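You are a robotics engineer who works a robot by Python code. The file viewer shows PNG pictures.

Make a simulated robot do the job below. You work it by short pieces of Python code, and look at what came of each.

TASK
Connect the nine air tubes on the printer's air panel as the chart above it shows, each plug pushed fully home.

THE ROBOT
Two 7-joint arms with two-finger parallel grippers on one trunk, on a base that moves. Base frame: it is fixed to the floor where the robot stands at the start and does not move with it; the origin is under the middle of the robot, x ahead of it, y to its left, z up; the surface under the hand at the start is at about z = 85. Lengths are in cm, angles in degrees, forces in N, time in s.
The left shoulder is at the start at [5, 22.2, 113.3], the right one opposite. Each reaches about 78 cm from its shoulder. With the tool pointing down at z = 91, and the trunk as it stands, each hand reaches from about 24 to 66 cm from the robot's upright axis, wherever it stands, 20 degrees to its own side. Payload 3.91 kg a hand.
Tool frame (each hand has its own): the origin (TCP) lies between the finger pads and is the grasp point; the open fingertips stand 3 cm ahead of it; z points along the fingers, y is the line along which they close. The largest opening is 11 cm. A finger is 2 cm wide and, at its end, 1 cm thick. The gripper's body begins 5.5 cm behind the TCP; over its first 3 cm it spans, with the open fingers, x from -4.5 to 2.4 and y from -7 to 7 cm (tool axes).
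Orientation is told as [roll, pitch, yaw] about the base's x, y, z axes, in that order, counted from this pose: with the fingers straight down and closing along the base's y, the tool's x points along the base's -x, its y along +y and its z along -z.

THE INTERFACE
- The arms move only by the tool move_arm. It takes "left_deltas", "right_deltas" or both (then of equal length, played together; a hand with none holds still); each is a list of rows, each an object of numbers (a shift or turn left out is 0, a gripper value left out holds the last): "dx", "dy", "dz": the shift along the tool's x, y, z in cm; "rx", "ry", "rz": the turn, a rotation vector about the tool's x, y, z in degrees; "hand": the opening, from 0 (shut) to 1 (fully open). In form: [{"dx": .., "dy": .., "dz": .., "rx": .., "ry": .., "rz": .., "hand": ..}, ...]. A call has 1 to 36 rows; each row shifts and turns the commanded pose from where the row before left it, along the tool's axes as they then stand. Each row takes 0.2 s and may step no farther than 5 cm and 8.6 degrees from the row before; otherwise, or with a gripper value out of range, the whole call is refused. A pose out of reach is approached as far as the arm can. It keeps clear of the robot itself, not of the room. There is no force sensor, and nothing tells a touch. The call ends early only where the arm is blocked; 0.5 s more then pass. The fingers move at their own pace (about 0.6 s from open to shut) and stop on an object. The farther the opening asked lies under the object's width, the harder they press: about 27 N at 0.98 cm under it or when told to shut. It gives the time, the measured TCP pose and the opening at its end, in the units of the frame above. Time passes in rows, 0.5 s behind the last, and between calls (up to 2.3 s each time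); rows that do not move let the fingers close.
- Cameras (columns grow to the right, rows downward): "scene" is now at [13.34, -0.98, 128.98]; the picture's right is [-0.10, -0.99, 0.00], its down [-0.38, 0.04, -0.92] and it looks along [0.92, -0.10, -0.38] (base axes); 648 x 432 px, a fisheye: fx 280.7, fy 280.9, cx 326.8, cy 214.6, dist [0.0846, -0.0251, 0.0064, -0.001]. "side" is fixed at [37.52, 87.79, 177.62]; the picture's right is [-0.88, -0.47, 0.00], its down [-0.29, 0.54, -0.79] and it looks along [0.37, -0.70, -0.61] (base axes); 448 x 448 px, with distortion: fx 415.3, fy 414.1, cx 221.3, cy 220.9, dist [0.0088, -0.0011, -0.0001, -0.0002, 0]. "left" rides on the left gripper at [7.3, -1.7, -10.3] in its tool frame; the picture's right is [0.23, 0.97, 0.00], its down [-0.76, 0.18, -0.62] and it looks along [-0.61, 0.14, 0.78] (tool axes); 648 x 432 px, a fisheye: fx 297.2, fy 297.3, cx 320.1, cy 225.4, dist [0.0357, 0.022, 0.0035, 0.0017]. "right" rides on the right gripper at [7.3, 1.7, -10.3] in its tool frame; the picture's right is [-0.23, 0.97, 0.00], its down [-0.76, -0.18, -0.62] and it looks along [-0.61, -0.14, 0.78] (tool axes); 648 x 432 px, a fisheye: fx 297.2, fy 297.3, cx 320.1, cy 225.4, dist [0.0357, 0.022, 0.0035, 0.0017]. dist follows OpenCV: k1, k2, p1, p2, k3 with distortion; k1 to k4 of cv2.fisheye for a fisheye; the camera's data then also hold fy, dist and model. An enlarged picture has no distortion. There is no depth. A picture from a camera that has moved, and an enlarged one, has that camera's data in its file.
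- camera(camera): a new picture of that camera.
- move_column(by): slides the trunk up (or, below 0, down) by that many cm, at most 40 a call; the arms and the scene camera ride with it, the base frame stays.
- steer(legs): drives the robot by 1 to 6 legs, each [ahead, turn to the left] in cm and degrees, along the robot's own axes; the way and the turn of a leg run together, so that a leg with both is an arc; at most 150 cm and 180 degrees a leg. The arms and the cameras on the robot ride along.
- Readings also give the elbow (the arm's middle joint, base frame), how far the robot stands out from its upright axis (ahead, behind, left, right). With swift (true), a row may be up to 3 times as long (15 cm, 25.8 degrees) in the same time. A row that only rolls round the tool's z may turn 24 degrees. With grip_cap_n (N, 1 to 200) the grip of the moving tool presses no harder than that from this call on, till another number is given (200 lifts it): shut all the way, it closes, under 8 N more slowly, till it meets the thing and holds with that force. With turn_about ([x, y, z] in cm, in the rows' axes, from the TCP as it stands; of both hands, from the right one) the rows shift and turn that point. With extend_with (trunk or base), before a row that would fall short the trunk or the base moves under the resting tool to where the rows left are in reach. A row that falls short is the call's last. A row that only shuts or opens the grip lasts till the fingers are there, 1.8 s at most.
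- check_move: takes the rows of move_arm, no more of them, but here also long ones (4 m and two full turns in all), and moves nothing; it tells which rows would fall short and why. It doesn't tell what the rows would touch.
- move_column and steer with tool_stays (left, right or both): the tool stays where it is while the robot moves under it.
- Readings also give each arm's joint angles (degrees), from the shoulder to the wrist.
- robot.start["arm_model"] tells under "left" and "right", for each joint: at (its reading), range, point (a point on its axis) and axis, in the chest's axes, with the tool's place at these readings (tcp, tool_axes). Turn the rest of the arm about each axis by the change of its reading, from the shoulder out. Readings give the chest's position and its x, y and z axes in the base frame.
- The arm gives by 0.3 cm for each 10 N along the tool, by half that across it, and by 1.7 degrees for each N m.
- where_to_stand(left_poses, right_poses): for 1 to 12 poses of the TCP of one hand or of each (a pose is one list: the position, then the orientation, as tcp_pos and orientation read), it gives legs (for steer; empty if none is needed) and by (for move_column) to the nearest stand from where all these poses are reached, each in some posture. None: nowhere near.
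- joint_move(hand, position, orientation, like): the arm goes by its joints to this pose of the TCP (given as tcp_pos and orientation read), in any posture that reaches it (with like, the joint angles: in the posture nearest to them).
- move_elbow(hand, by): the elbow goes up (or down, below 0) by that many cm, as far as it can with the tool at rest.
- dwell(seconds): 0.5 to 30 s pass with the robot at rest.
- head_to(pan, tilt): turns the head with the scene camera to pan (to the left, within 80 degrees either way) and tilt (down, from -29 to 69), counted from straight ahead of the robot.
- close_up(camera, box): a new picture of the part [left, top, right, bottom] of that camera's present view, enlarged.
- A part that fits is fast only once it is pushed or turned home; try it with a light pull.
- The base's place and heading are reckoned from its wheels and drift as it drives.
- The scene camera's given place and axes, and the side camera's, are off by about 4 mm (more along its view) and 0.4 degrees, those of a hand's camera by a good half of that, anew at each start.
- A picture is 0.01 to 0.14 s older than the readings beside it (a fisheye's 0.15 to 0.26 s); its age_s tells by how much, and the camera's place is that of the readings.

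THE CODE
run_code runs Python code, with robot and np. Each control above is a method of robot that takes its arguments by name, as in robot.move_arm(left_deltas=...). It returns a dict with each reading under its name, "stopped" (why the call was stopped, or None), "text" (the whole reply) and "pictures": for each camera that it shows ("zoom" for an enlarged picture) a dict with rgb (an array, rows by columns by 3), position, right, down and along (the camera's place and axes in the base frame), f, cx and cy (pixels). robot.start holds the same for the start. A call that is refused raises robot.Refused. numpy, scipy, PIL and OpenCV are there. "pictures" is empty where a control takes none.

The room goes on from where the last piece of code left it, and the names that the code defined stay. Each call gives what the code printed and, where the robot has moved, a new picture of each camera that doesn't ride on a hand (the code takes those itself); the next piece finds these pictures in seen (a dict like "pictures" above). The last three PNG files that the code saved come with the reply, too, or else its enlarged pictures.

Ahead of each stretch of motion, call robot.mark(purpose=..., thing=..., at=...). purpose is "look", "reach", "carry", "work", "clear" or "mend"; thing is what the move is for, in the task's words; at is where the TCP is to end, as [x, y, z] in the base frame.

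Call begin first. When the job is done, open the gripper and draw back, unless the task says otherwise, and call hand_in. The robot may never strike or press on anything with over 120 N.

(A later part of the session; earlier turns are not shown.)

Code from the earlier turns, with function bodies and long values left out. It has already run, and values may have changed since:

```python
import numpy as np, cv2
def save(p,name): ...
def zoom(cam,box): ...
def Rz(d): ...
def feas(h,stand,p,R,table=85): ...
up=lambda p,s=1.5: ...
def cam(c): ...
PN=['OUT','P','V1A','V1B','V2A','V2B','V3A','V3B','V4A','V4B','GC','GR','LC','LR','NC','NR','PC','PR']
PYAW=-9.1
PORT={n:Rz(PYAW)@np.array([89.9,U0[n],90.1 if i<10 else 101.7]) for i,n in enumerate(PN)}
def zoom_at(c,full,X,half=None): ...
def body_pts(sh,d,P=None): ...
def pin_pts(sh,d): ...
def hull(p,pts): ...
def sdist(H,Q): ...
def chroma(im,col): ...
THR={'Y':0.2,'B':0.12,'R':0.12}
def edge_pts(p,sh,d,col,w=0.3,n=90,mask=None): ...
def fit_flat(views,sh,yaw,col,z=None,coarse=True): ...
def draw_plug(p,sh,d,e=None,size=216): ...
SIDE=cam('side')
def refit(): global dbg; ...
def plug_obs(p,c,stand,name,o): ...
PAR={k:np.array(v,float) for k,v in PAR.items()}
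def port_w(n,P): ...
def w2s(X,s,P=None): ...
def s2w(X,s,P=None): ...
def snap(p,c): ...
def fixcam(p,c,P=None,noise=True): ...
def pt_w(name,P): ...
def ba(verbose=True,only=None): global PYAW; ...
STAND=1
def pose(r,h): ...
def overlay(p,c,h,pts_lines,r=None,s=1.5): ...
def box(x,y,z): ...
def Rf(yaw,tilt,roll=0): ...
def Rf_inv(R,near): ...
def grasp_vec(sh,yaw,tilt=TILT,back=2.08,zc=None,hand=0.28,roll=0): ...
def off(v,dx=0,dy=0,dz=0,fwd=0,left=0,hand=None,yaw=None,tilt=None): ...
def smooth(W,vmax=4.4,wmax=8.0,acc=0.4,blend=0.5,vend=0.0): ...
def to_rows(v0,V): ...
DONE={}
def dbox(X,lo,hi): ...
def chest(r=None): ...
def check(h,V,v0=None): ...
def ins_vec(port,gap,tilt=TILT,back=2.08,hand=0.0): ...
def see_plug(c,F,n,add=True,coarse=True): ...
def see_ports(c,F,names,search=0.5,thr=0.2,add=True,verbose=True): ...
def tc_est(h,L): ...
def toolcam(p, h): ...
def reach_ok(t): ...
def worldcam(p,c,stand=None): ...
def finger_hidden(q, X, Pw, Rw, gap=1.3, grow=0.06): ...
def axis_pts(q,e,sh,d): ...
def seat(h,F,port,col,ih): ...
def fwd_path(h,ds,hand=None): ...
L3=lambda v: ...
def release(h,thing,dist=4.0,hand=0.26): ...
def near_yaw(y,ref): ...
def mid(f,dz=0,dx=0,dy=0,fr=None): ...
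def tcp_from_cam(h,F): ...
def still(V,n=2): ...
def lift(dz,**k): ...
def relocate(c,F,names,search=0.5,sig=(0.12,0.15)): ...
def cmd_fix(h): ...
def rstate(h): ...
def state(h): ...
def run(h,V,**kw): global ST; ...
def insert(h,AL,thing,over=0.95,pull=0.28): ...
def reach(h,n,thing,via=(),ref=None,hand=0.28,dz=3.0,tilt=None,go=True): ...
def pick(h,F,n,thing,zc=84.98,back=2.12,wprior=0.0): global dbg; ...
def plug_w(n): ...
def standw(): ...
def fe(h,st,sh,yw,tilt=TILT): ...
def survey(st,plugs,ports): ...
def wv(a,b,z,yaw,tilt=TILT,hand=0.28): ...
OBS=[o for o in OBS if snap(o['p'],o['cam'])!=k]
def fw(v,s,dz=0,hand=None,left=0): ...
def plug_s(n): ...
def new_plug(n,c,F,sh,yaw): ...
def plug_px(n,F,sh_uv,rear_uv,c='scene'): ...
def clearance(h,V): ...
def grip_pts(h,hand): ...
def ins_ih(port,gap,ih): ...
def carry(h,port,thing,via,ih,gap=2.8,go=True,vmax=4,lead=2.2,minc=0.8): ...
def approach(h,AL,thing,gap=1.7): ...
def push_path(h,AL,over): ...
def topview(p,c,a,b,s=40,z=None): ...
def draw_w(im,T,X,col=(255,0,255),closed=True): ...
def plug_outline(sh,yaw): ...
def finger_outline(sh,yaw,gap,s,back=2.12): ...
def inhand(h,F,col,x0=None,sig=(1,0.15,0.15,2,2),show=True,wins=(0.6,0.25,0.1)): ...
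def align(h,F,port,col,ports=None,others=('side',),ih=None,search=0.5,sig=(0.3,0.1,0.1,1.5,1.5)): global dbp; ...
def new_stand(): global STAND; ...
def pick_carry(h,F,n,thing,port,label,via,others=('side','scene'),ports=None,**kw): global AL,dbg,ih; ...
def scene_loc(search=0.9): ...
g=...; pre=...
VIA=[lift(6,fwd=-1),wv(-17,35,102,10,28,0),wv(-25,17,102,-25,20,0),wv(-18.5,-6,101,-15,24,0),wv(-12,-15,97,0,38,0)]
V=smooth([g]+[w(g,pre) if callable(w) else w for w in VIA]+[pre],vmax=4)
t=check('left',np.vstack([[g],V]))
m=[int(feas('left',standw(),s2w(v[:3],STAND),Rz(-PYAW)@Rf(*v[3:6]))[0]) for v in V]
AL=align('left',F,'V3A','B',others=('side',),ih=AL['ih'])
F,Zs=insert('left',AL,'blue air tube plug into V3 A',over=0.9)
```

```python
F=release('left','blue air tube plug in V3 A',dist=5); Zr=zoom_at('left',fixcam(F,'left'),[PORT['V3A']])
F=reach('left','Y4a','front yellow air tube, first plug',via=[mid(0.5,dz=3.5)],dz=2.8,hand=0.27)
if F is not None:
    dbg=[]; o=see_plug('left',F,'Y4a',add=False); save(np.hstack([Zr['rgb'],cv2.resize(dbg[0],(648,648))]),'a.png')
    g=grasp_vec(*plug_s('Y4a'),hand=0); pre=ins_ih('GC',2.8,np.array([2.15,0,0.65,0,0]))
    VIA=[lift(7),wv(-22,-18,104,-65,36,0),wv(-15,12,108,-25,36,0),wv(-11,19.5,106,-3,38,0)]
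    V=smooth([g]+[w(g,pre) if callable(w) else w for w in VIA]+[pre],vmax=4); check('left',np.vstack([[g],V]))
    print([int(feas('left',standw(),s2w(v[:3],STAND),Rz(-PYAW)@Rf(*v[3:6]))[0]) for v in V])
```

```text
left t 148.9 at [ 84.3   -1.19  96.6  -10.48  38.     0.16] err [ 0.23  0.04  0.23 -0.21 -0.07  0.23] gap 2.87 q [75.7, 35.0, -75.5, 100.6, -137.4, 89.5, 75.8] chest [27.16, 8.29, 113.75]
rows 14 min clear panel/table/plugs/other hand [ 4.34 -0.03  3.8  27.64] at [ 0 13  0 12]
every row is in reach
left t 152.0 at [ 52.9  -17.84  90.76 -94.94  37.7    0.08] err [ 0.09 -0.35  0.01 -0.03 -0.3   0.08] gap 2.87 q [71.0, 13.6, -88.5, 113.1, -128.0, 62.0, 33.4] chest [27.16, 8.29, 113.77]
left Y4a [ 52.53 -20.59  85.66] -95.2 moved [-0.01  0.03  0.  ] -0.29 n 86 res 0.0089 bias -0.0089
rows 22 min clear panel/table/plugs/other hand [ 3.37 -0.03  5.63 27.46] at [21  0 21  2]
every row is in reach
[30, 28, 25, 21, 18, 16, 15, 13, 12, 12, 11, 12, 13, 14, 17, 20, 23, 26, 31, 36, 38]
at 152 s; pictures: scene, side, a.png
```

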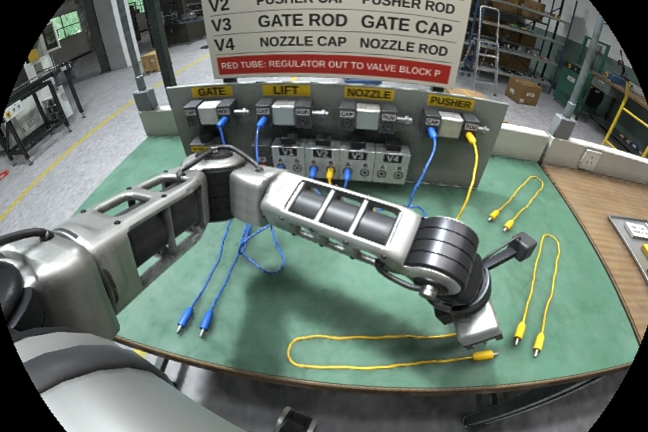

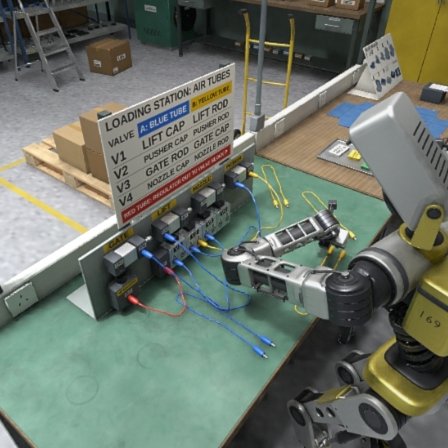

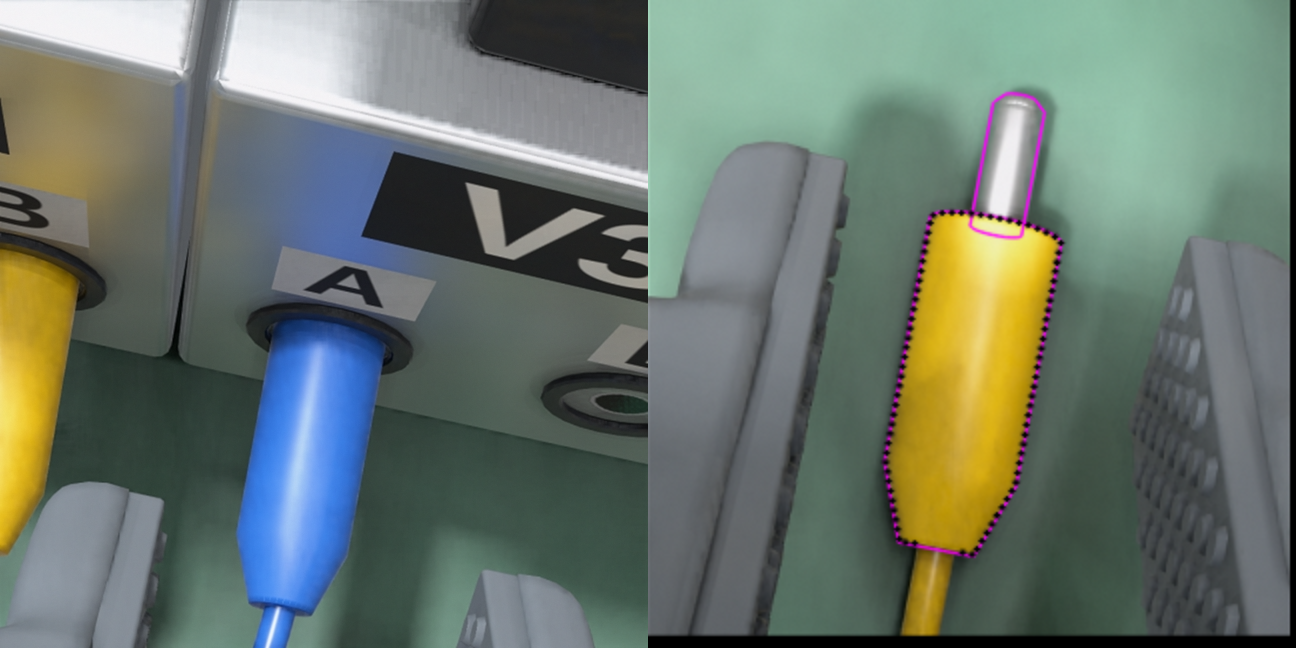

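```python
VIA=[lift(6,dx=1),wv(-24,-29,103,-75,36,0),wv(-17,-6,110,-50,34,0),wv(-14,14,109,-20,36,0),wv(-11,19.5,106,-3,38,0)]
F=pick_carry('left',F,'Y4a','front yellow air tube, first plug','GC','yellow air tube to GATE CAP',VIA,vmax=3.8,ports=['GC','LR'])
```

```text
left Y4a [ 52.53 -20.59  85.66] -95.2 moved [-0.01  0.03  0.  ] -0.29 n 86 res 0.0088 bias -0.0088
left t 153.7 at [ 52.74 -17.23  88.   -95.5   37.9    0.  ] err [-0.05  0.13  0.1  -0.3  -0.1   0.  ] gap 1.27 q [67.7, 14.8, -90.7, 112.6, -131.8, 59.1, 32.6] chest [27.15, 8.3, 113.76]
in hand: ahead,left,up,yaw,pitch [ 2.41 -0.02  0.62  0.24 -0.19] n 134 res 0.17
rows 24 min clear panel/table/plugs/other hand [-0.17  1.43  5.17 28.05] at [23  0 23  1]
every row is in reach
clear [ 3.63  1.43  5.74 28.05] [22  0 22  1]
left t 158.8 at [ 90.16  33.02 104.04 -10.28  38.     0.16] err [ 0.22  0.01 -0.08 -0.07  0.    0.16] gap 1.27 q [74.0, 89.9, -63.1, 104.8, -107.1, 67.8, 32.6] chest [27.04, 8.23, 113.28]
scene on 8 ports, shift [-0.01  0.02 -0.05 -0.02 -0.03 -0.02]
left GC 0.63 [-0.   -0.    0.33] | left LR 0.4 [-0.01 -0.08 -0.06] | 
camera shift [0. 0. 0. 0. 0. 0.]
in hand: ahead,left,up,yaw,pitch [ 2.41 -0.02  0.62 -0.27  0.21] n 125 res 0.17
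hand camera: shoulder [-2.55  0.06 -0.04] tip [-1.15  0.04 -0.03] yaw,pitch [-0.64  0.23]
all cameras: shoulder [-2.56  0.06 -0.  ] tip [-1.16  0.04 -0.  ] yaw,pitch [-0.69  0.03] n [134, 0, 13]
at 160 s; pictures: scene, side, a.png, b.png
```

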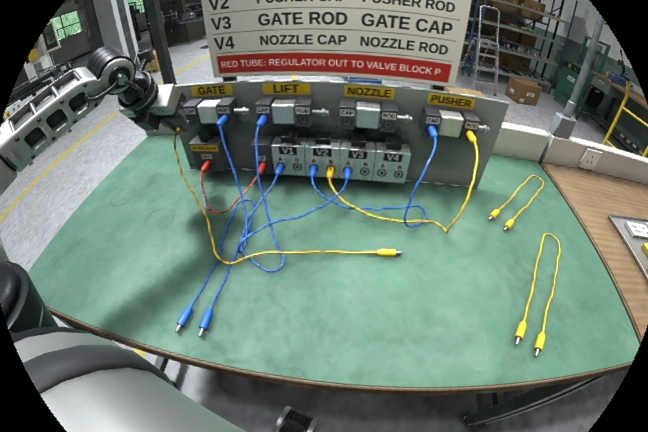

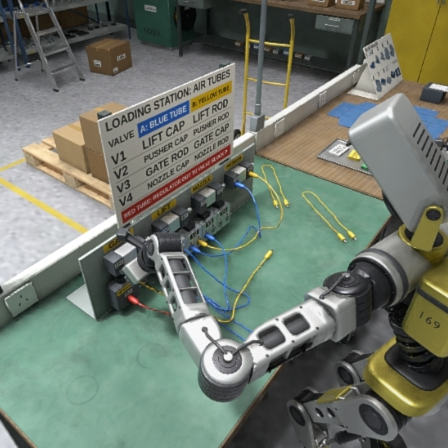

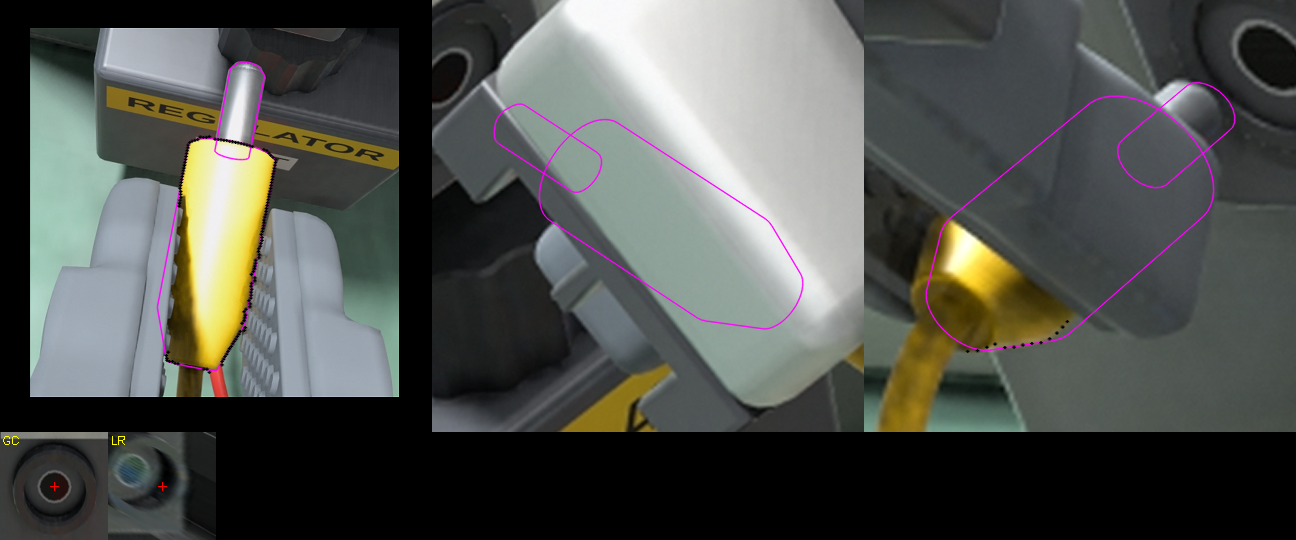

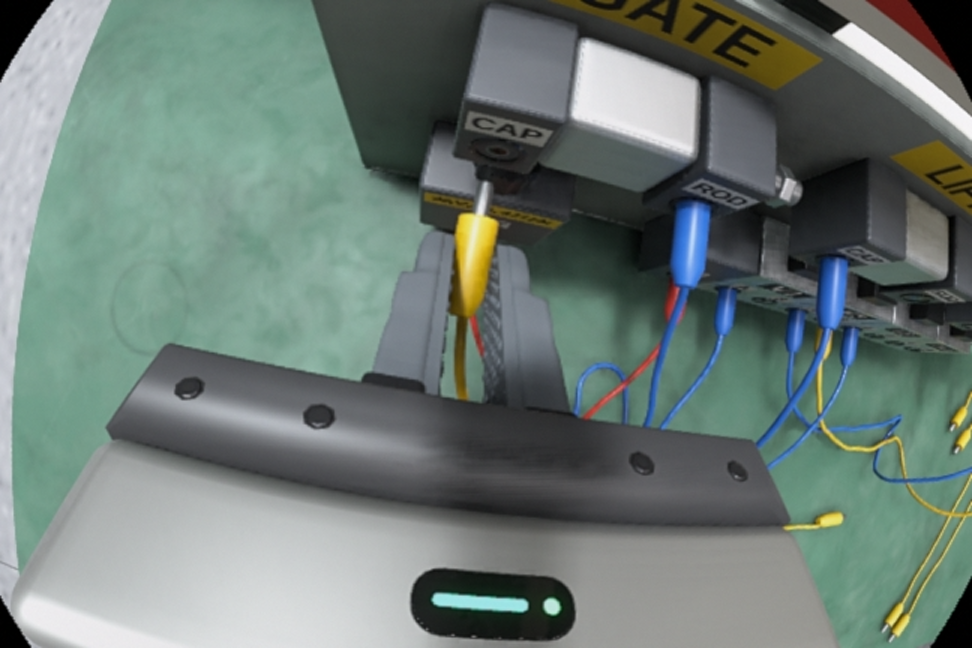

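```python
OBS=[o for o in OBS if not(o['cam']=='left' and o['name']=='LR' and o['stand']==STAND and o['p']['position'][1]>30)]
_align=align
def align(h,F,port,col,**kw): return _align(h,cam(h),port,col,**kw)
scene_loc(); AL=align('left',None,'GC','Y',others=('scene',),ih=AL['ih'],ports=['GC']); save(AL['img'],'a.png')
```

```text
scene on 8 ports, shift [-0.01  0.02 -0.04 -0.02 -0.03 -0.02]
left GC 0.63 [-0.   -0.    0.33] | 
camera shift [-0.05  0.1   0.05 -0.06 -0.02 -0.01]
in hand: ahead,left,up,yaw,pitch [ 2.41 -0.03  0.64 -0.26  0.34] n 121 res 0.22
hand camera: shoulder [-2.68  0.08 -0.07] tip [-1.28  0.07 -0.06] yaw,pitch [-0.63  0.3 ]
all cameras: shoulder [-2.72  0.09  0.03] tip [-1.32  0.07  0.02] yaw,pitch [-0.99 -0.34] n [126, 24]
at 160 s; pictures: a.png
```

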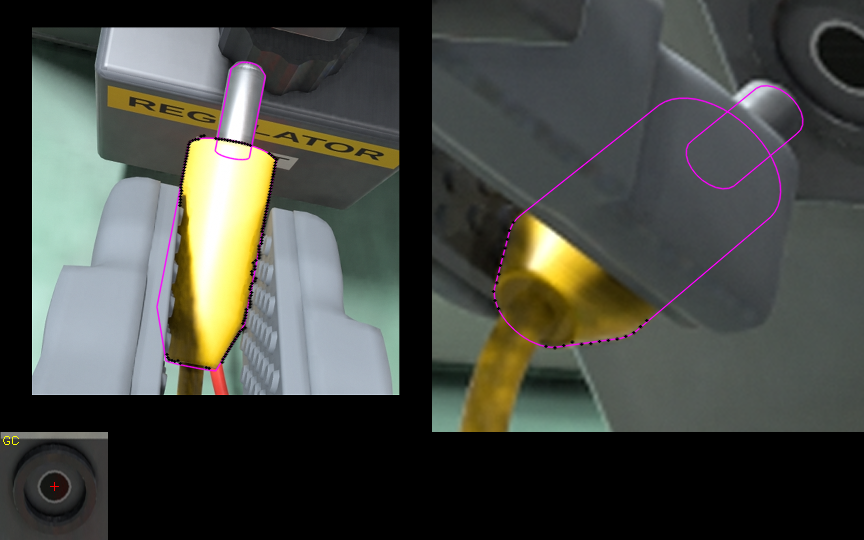

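```python
AL['x'][2]+=0.04
F,Zs=insert('left',AL,'yellow air tube plug into GATE CAP',over=0.9); DONE['GC']='Y'
FS=cam('scene'); dbg=[]; plug_px('Y4c',FS,(394,252),(377,252)); print(PAR['p_Y4c'])
save(np.hstack([Zs['rgb'],cv2.resize(dbg[0],(648,648))]),'a.png')
```

```text
left t 162.4 at [ 92.9   32.44 104.04 -10.01  38.4    0.24] err [ 0.55 -0.06  0.02  0.21  0.41  0.23] gap 1.27 q [73.8, 85.0, -62.2, 99.0, -108.9, 68.3, 31.0] chest [27.19, 8.19, 113.36]
hand is 0.27 cm from home pose (command -0.28 )
scene Y4c [68.78 -8.91 85.66] -94.72 moved [-1.28 -0.02  0.  ] -0.18 n 45 res 0.0055 bias -0.0009
[-19.85 -25.33 -84.75]
at 162 s; pictures: scene, side, a.png
```

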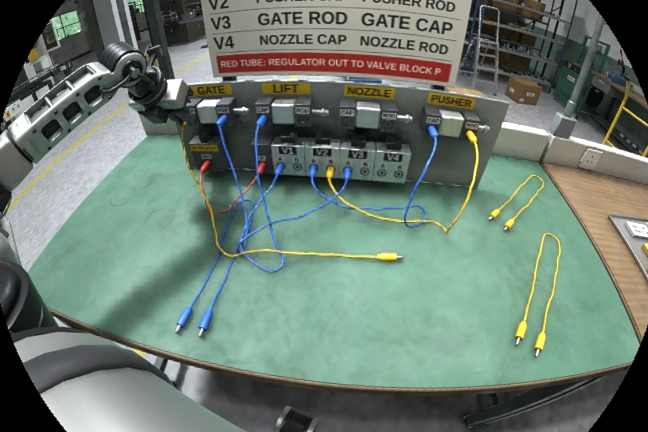

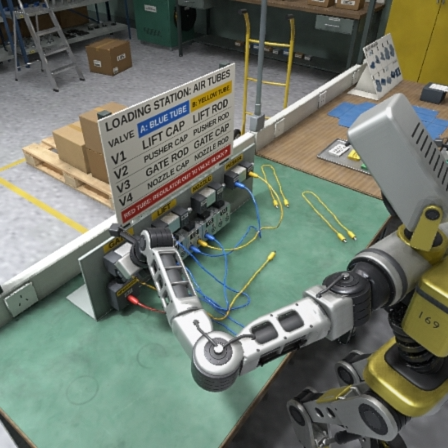

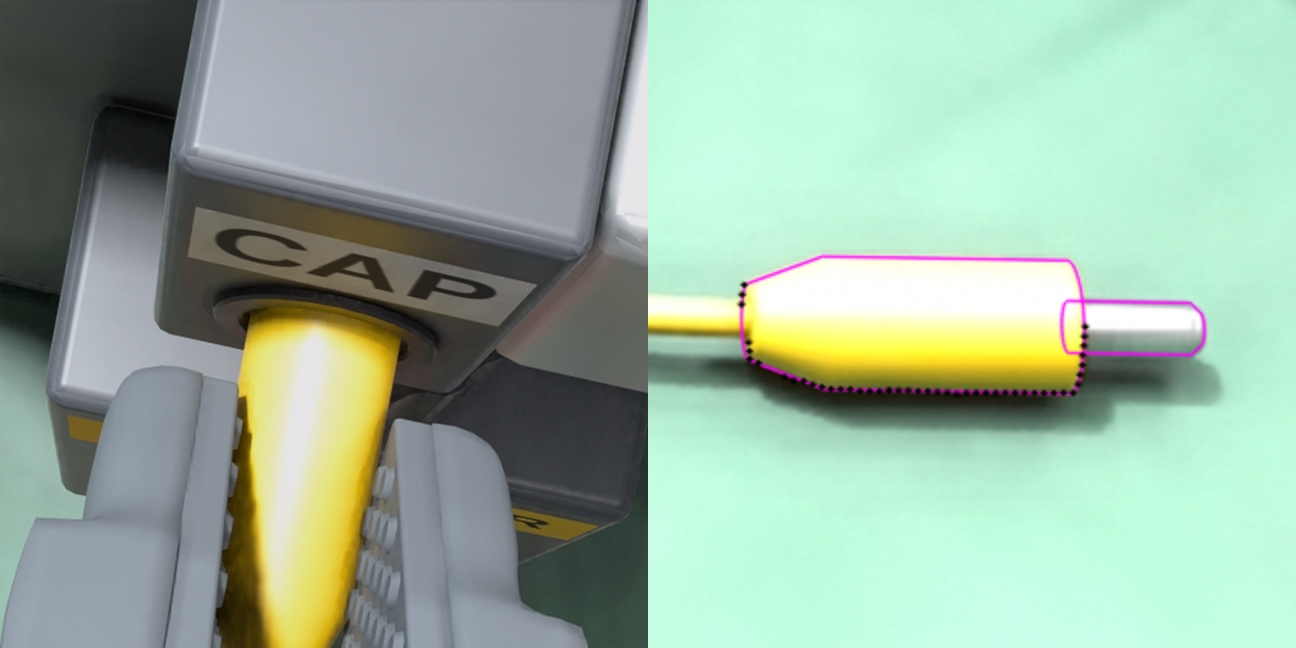

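```python
F=release('left','yellow air tube plug in GATE CAP',dist=5); Zr=zoom_at('left',fixcam(F,'left'),[PORT['GC']])
F=reach('left','Y4c','front yellow air tube, second plug',via=[wv(-14,6,108,-35,36),wv(-19,-17,99,-75,38)],dz=2.8)
if F is not None:
    dbg=[]; o=see_plug('left',F,'Y4c',add=False); save(np.hstack([Zr['rgb'],cv2.resize(dbg[0],(648,648))]),'c.png')
    if o and o['res']<0.02:
        F=pick_carry('left',F,'Y4c','front yellow air tube, second plug','V3B','yellow air tube to V3 B',[lift(7.5,dx=0.5),wv(-13,-19.5,96.5,-20,38,0)],others=('side',))
```

```text
left t 164.1 at [ 89.61  32.92 108.42 -10.12  37.7    0.24] err [-0.03 -0.07  0.15  0.11 -0.29  0.23] gap 2.85 q [77.4, 88.0, -57.9, 103.9, -105.2, 76.6, 30.9] chest [27.13, 8.31, 113.49]
rows 15 min clear panel/table/plugs/other hand [ 4.63 -0.03  3.89 46.73] at [ 0 14  0 13]
every row is in reach
left t 167.6 at [ 69.19  -6.03  90.61 -94.88  37.6   -0.24] err [ 0.15 -0.24 -0.14 -0.16 -0.4  -0.24] gap 2.97 q [64.5, 43.7, -73.9, 111.2, -104.0, 57.1, -5.7] chest [27.09, 8.26, 113.19]
left Y4c [68.61 -8.78 85.66] -95.08 moved [-0.17  0.14  0.  ] -0.36 n 86 res 0.0058 bias -0.0058
left Y4c [68.61 -8.78 85.66] -95.08 moved [-0.17  0.14  0.  ] -0.36 n 86 res 0.0059 bias -0.0059
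left t 169.1 at [ 68.77  -5.51  88.05 -95.16  37.9   -0.08] err [-0.07  0.08  0.15 -0.08 -0.1  -0.08] gap 1.23 q [61.8, 44.3, -76.1, 110.9, -106.6, 53.4, -6.9] chest [27.04, 8.12, 113.58]
in hand: ahead,left,up,yaw,pitch [ 2.3  -0.01  0.77  0.03  0.04] n 130 res 0.25
rows 16 min clear panel/table/plugs/other hand [-0.28  1.52  0.85 46.25] at [15  0 15 11]
every row is in reach
clear [ 3.52  1.52  1.39 46.25] [14  0 14 11]
left t 172.6 at [ 83.45  -5.13  92.11 -10.18  38.     0.16] err [ 0.09 -0.09 -0.07 -0.18  0.    0.16] gap 1.23 q [69.2, 26.9, -74.0, 94.0, -145.2, 89.0, 76.6] chest [27.03, 8.31, 113.34]
left V1B 0.28 [-0.08 -0.47  0.32] | left V3B 0.49 [-0.03 -0.15  0.28] | left V4A 0.5 [-0.01 -0.06  0.28] | left V4B 0.46 [0.   0.02 0.27] | 
camera shift [0. 0. 0. 0. 0. 0.]
in hand: ahead,left,up,yaw,pitch [ 2.3  -0.03  0.74 -0.22  0.14] n 132 res 0.28
hand camera: shoulder [-2.64 -0.24 -0.13] tip [-1.24 -0.25 -0.13] yaw,pitch [-0.59  0.03]
all cameras: shoulder [-2.62 -0.25 -0.21] tip [-1.22 -0.26 -0.19] yaw,pitch [-0.54  0.58] n [135, 30]
at 173 s; pictures: scene, side, c.png, a.png, b.png
```

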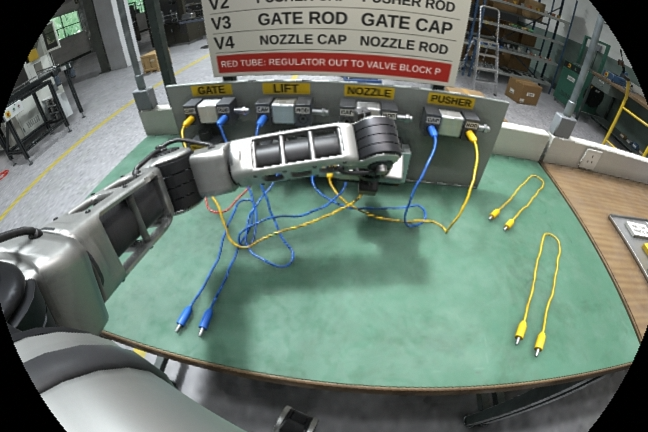

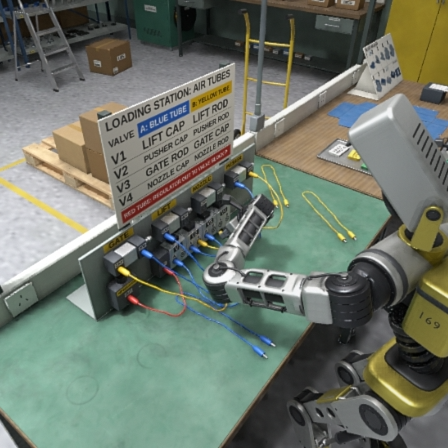

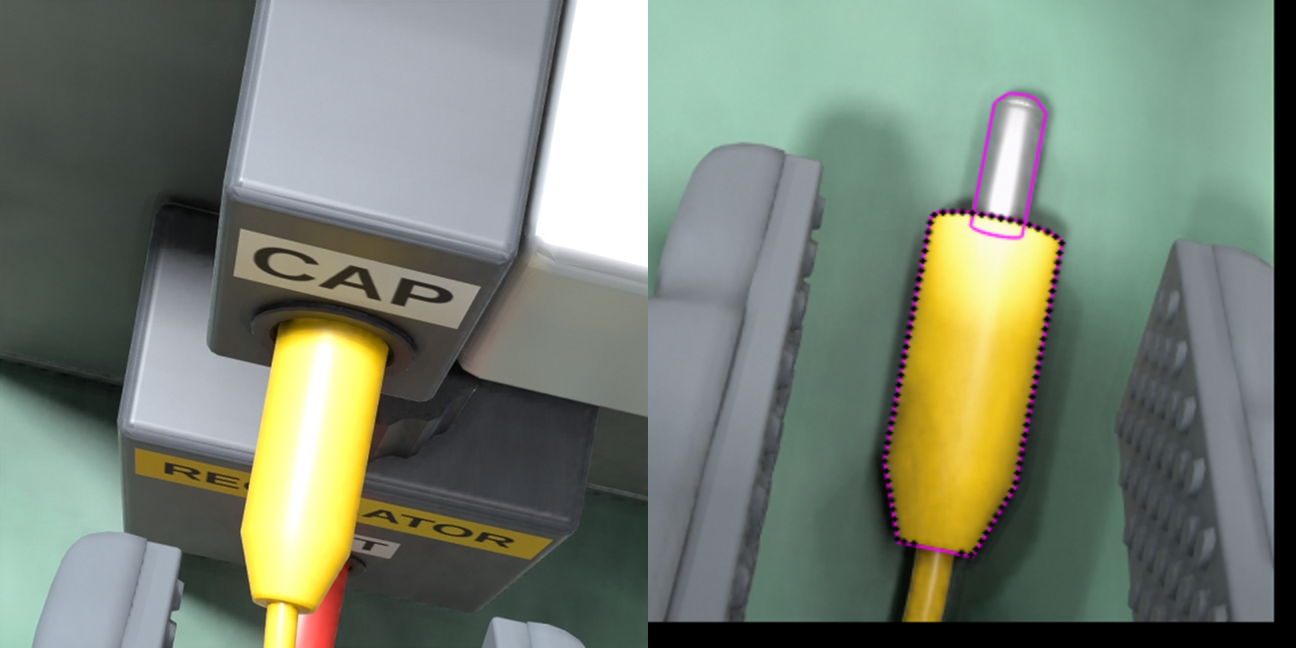

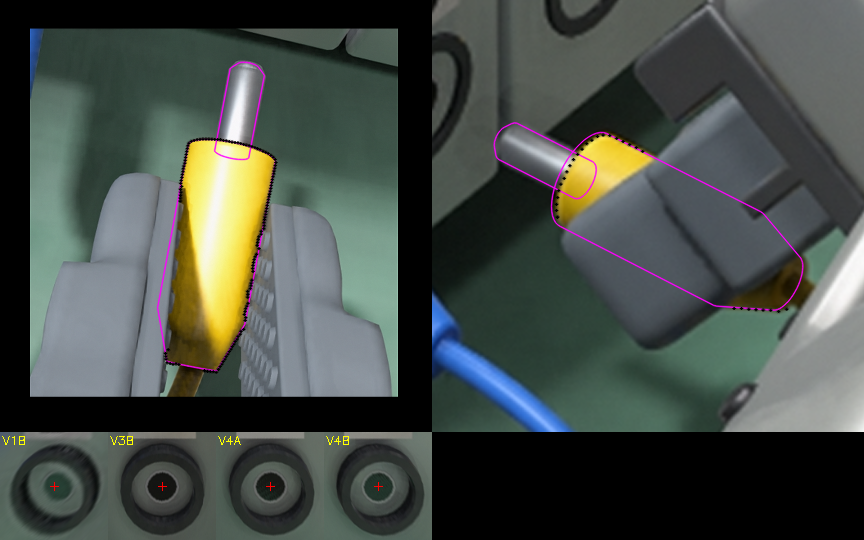

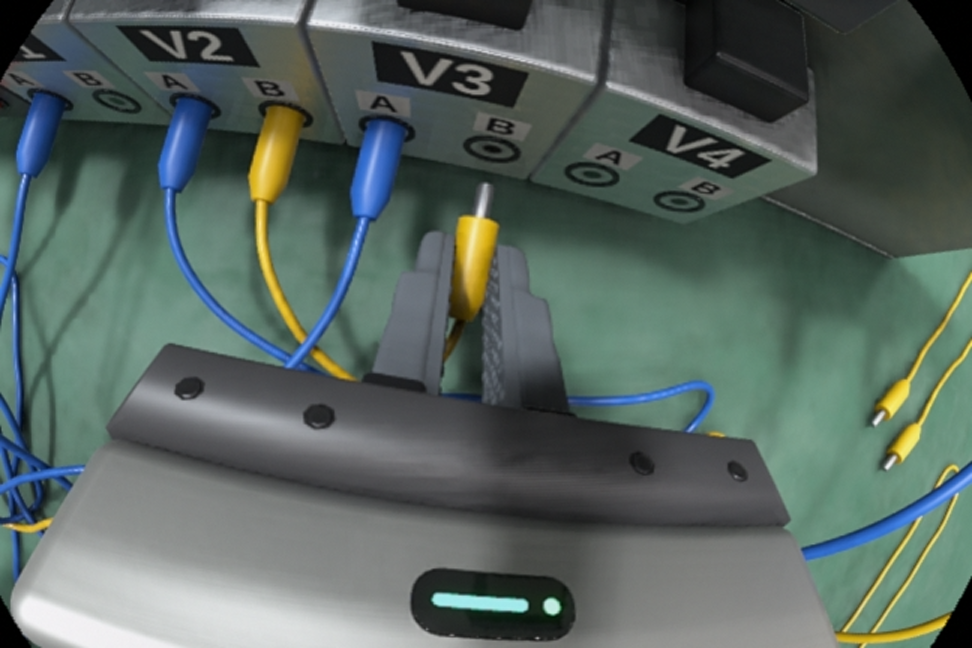

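```python
def rest_cam(c):
    F=cam(c)
    for i in range(12):
        F2=cam(c)
        if snap(F2,c)==snap(F,c): break
        F=F2
    return F2
def align(h,F,port,col,**kw):
    for i in range(3):
        F=rest_cam(h); A=_align(h,F,port,col,**kw)
        if snap(cam(h),h)==snap(F,h): break
    return A
AL=align('left',None,'V3B','Y',others=('side',),ih=AL['ih'],ports=['V3B','V4A','V4B']); save(AL['img'],'a.png')
```

```text
left V3B 0.49 [-0.03 -0.15  0.28] | left V4A 0.5 [-0.01 -0.07  0.28] | left V4B 0.45 [0.   0.01 0.27] | 
camera shift [-0.18  0.1  -0.08 -0.04 -0.04 -0.03]
in hand: ahead,left,up,yaw,pitch [ 2.3  -0.03  0.74 -0.23  0.04] n 131 res 0.26
hand camera: shoulder [-2.78 -0.06 -0.08] tip [-1.38 -0.08 -0.08] yaw,pitch [-0.58 -0.12]
all cameras: shoulder [-2.8  -0.06 -0.01] tip [-1.4  -0.08 -0.02] yaw,pitch [-0.7  -0.06] n [139, 32]
at 173 s; pictures: a.png
```

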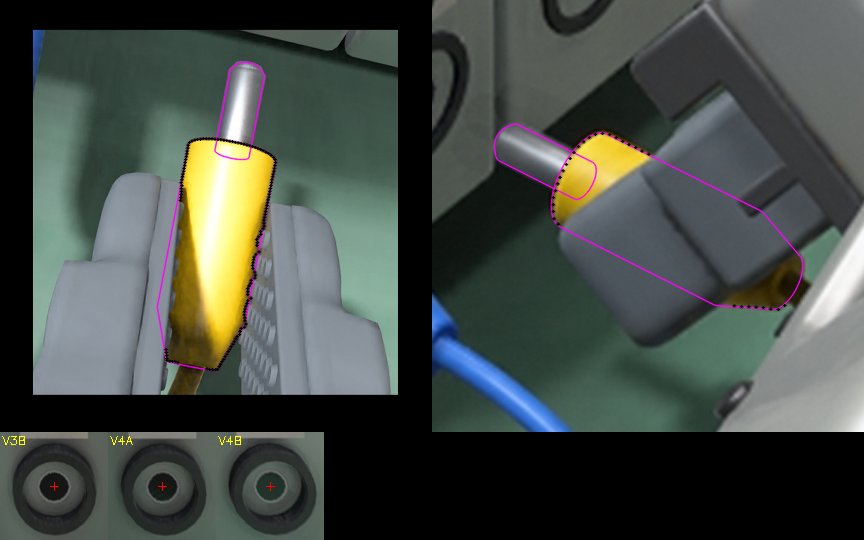

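```python
F,Zs=insert('left',AL,'yellow air tube plug into V3 B',over=0.9); DONE['V3B']='Y'
FS=cam('scene'); dbg=[]; THR['B']=0.12
plug_px('B2c',FS,(180,327),(190,308)); plug_px('B2d',FS,(203,330),(211,309)); print(PAR['p_B2c'],PAR['p_B2d'])
save(np.hstack([Zs['rgb'],np.vstack(dbg)]),'a.png'); save(up(zoom('scene',[160,170,335,345]),1.6),'b.png'); save(up(zoom('side',[140,245,280,365]),2),'c.png')
s0=standw()
for d in([0,0,0,0],[0,0,15,0],[4,0,38,0],[5,0,35,-3],[4,-3,30,0],[6,-2,30,0]): survey(s0+d,['B2c','B2d','Y3a','Y3b','Y2a','Y2b'],[n for n in PN if n not in DONE])
```

```text
left t 175.4 at [ 86.28  -5.6   92.1  -10.5   38.    -0.  ] err [ 0.42 -0.2  -0.09 -0.51  0.01  0.01] gap 1.23 q [70.0, 25.9, -73.4, 87.8, -144.9, 85.1, 73.0] chest [27.17, 8.27, 113.33]
hand is 0.17 cm from home pose (command -0.28 )
scene B2c [56.92 27.76 85.66] 161.82 moved [0.35 0.1  0.  ] -2.03 n 83 res 0.0062 bias -0.0061
scene B2d [56.45 23.76 85.66] 168.31 moved [0.23 0.14 0.  ] -1.01 n 80 res 0.0103 bias -0.0103
[-37.89   8.74 171.79] [-37.65   4.71 178.28]
stand [-63.8 -15.6 -15.6 113.3]
   B2c 21/-99 B2d 22/-99 Y3a -99/26 Y3b -99/25 Y2a -99/-99 Y2b -99/-99
   V1B 40/-99 V4A 41/19 V4B 35/25 LR 41/-99 NC 39/3 NR 39/19
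stand [-63.8 -15.6  -0.6 113.3]
   B2c 23/-15 B2d 27/-6 Y3a -99/25 Y3b -99/23 Y2a -99/-99 Y2b -99/-99
   V1B 49/5 V4A 18/43 V4B 10/49 LR 45/10 NC 35/28 NR 19/42
stand [-59.8 -15.6  22.4 113.3]
   B2c 24/24 B2d 26/28 Y3a -99/23 Y3b -99/24 Y2a -99/12 Y2b -99/15
   V1B 22/37 V4A -14/28 V4B -99/25 LR 20/35 NC 5/35 NR -13/28
stand [-58.8 -15.6  19.4 110.3]
   B2c 24/20 B2d 26/25 Y3a -99/20 Y3b -99/21 Y2a -99/12 Y2b -99/13
   V1B 29/37 V4A -6/27 V4B -17/24 LR 25/36 NC 10/34 NR -6/30
stand [-59.8 -18.6  14.4 113.3]
   B2c 22/6 B2d 26/11 Y3a -99/22 Y3b -99/22 Y2a -99/7 Y2b -99/16
   V1B 39/27 V4A 6/38 V4B -2/34 LR 36/30 NC 22/37 NR 6/37
stand [-57.8 -17.6  14.4 113.3]
   B2c 25/8 B2d 26/13 Y3a -99/19 Y3b -99/20 Y2a -99/17 Y2b -99/18
   V1B 40/30 V4A 7/32 V4B -1/29 LR 37/33 NC 22/37 NR 7/33
at 175 s; pictures: scene, side, a.png, b.png, c.png
```

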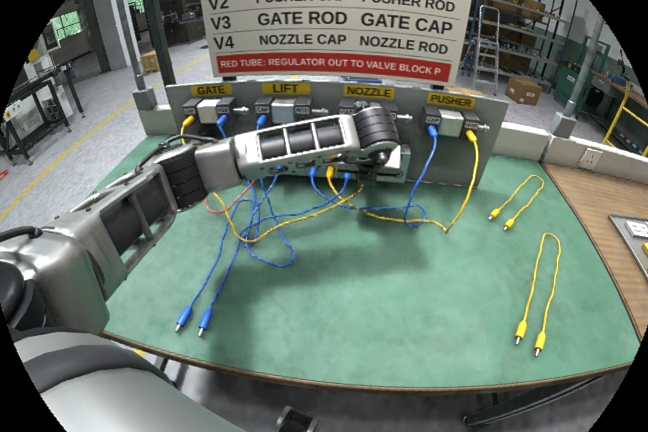

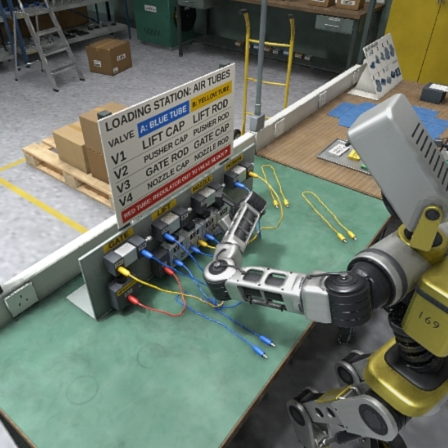

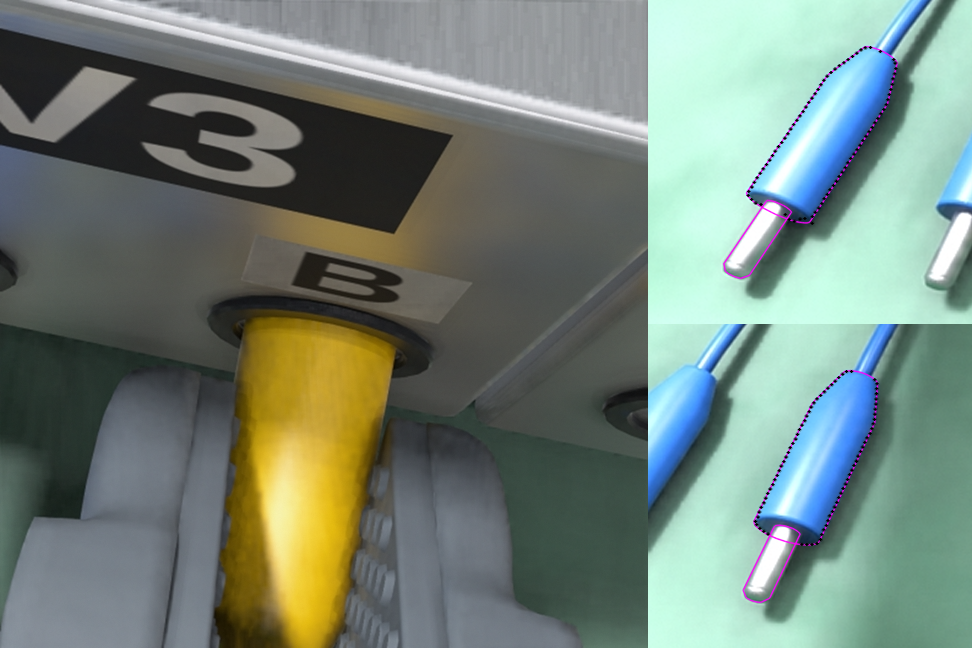

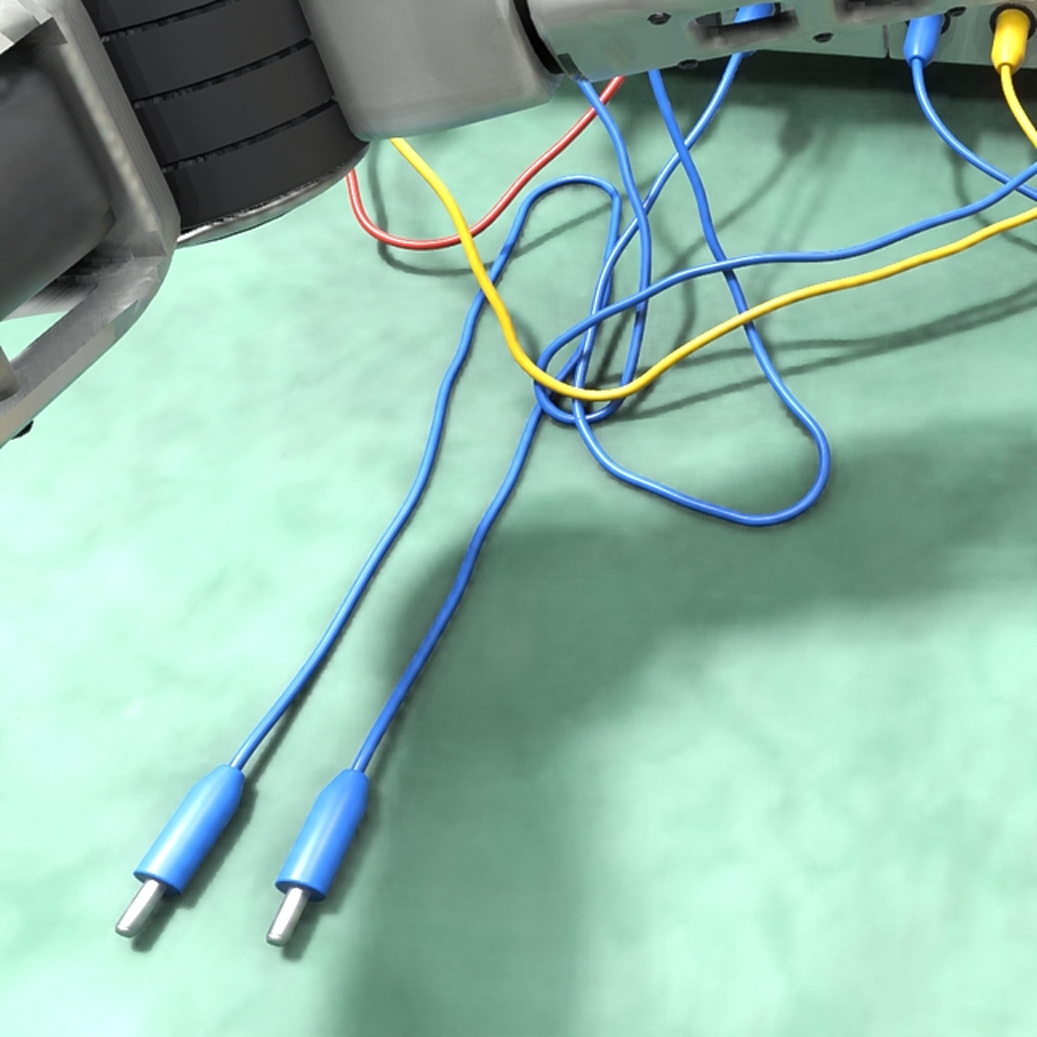

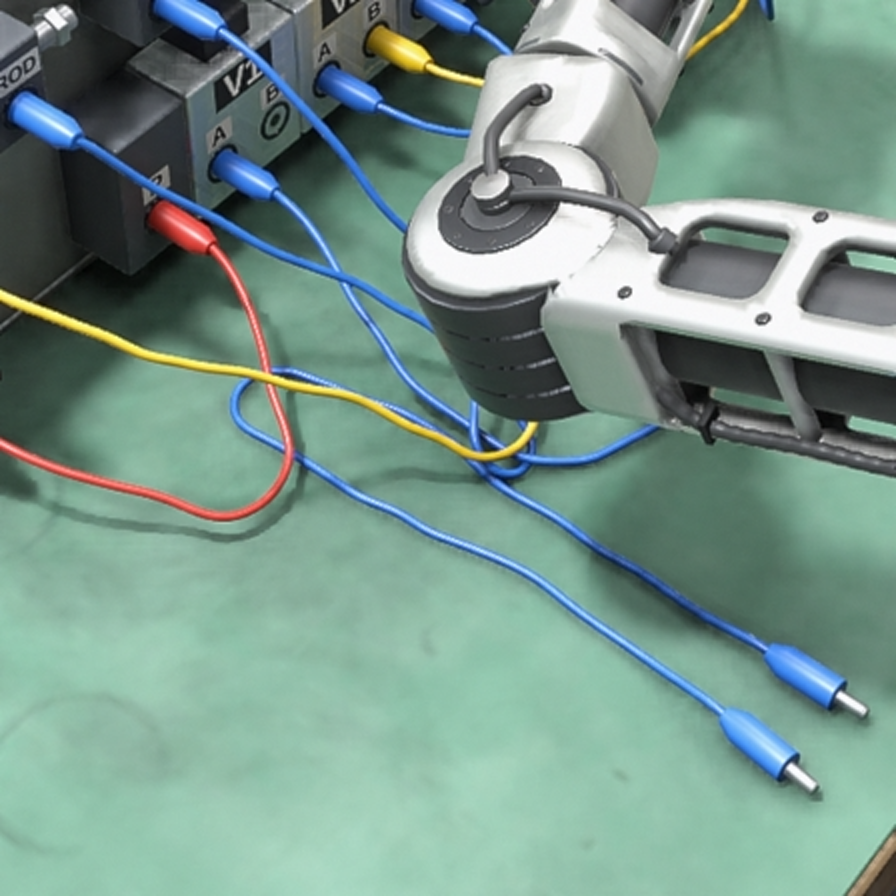

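```python
F=release('left','yellow air tube plug in V3 B',dist=5); Zr=zoom_at('left',fixcam(F,'left'),[PORT['V3B']])
VR=[wv(-17,-14,100,-60,36),wv(-30,-4,97,-140,36)]
F=reach('left','B2d','last blue air tube, first plug',via=VR,ref=-180,dz=2.8,hand=0.27)
if F is not None:
    dbg=[]; o=see_plug('left',F,'B2d',add=False); save(np.hstack([Zr['rgb'],cv2.resize(dbg[0],(648,648))]),'a.png'); save(up(F),'b.png')
    sh,yw=plug_s('B2d'); g=grasp_vec(sh,near_yaw(yw,-180),hand=0); pre=ins_ih('V4A',2.8,np.array([2.15,0,0.65,0,0]))
    VIA=[lift(5),wv(-34,-9,96,-130,36,0),wv(-22,-22,98,-55,36,0),wv(-12,-23,96,-8,38,0)]
    V=smooth([g]+[w(g,pre) if callable(w) else w for w in VIA]+[pre],vmax=4); check('left',np.vstack([[g],V]))
```

```text
left t 177.0 at [83.21 -4.81 96.42 -9.92 37.7  -0.16] err [ 0.06  0.11 -0.02  0.07 -0.29 -0.15] gap 2.83 q [74.0, 27.6, -72.4, 96.0, -140.5, 93.1, 75.9] chest [27.16, 8.24, 113.34]
rows 26 min clear panel/table/plugs/other hand [ 4.17 -0.03  3.81 48.37] at [ 0 25  0  0]
every row is in reach
left t 182.5 at [  59.53   23.15   90.72 -191.5    38.1     0.  ] err [ 0.01  0.03 -0.03  0.19  0.1   0.  ] gap 2.97 q [52.1, 73.8, -64.2, 123.4, -70.3, 103.9, -115.0] chest [27.2, 8.31, 113.47]
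left B2d [56.38 23.82 85.66] 168.47 moved [-0.07  0.07  0.  ] 0.16 n 86 res 0.0045 bias -0.0045
rows 27 min clear panel/table/plugs/other hand [ 3.37 -0.03  1.4  43.29] at [26  0 26 23]
every row is in reach
at 183 s; pictures: scene, side, a.png, b.png
```

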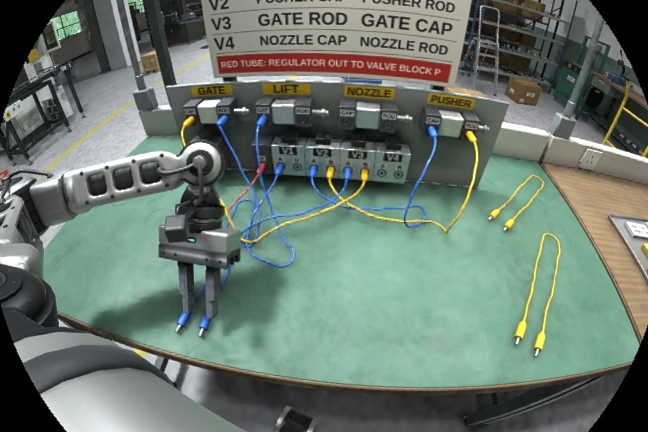

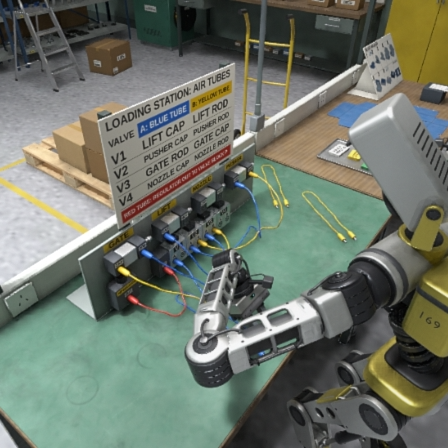

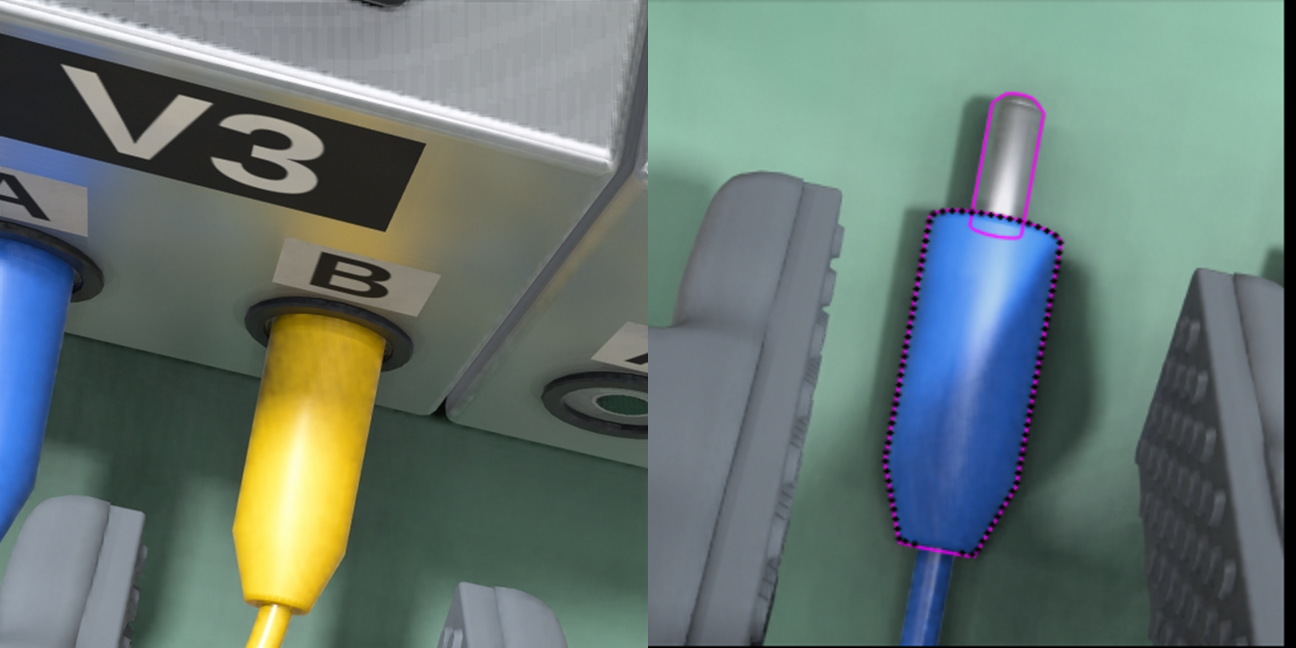

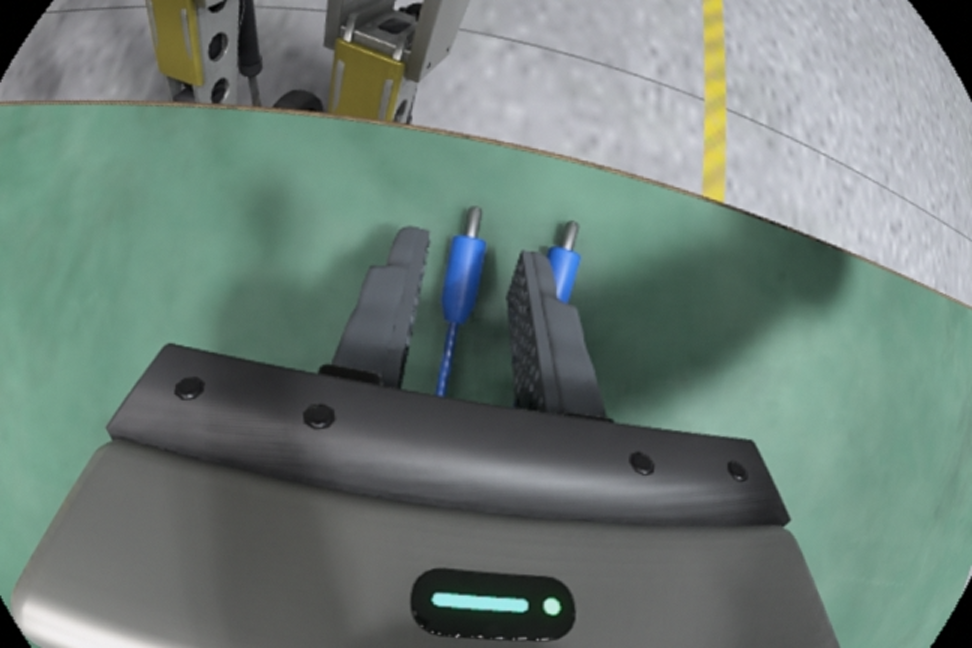

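```python
import inspect
print(state('left'), state('right'))
print(DONE)
print(VIA)
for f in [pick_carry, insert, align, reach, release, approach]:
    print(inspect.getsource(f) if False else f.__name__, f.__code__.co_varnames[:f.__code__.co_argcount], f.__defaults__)
save(F,'a.png')
save(cam('scene'),'b.png')
save(cam('side'),'c.png')
```

```text
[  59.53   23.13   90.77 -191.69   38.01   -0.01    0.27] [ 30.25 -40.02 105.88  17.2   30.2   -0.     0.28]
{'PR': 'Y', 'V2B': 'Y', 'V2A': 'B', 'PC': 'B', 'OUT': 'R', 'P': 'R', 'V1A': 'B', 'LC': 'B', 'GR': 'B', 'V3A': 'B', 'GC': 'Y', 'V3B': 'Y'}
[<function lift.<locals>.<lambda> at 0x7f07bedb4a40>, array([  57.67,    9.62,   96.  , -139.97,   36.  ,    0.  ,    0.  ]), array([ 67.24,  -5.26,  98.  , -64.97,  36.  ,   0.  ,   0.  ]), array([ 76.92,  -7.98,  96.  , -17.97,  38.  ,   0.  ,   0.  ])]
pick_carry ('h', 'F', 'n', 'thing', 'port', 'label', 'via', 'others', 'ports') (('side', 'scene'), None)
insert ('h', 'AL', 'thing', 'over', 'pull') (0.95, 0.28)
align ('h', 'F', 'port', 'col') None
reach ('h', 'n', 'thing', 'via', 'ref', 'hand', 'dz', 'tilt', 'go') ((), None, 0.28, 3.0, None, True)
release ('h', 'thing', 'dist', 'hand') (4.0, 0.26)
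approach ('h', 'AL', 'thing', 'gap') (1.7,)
at 183 s; pictures: a.png, b.png, c.png
```

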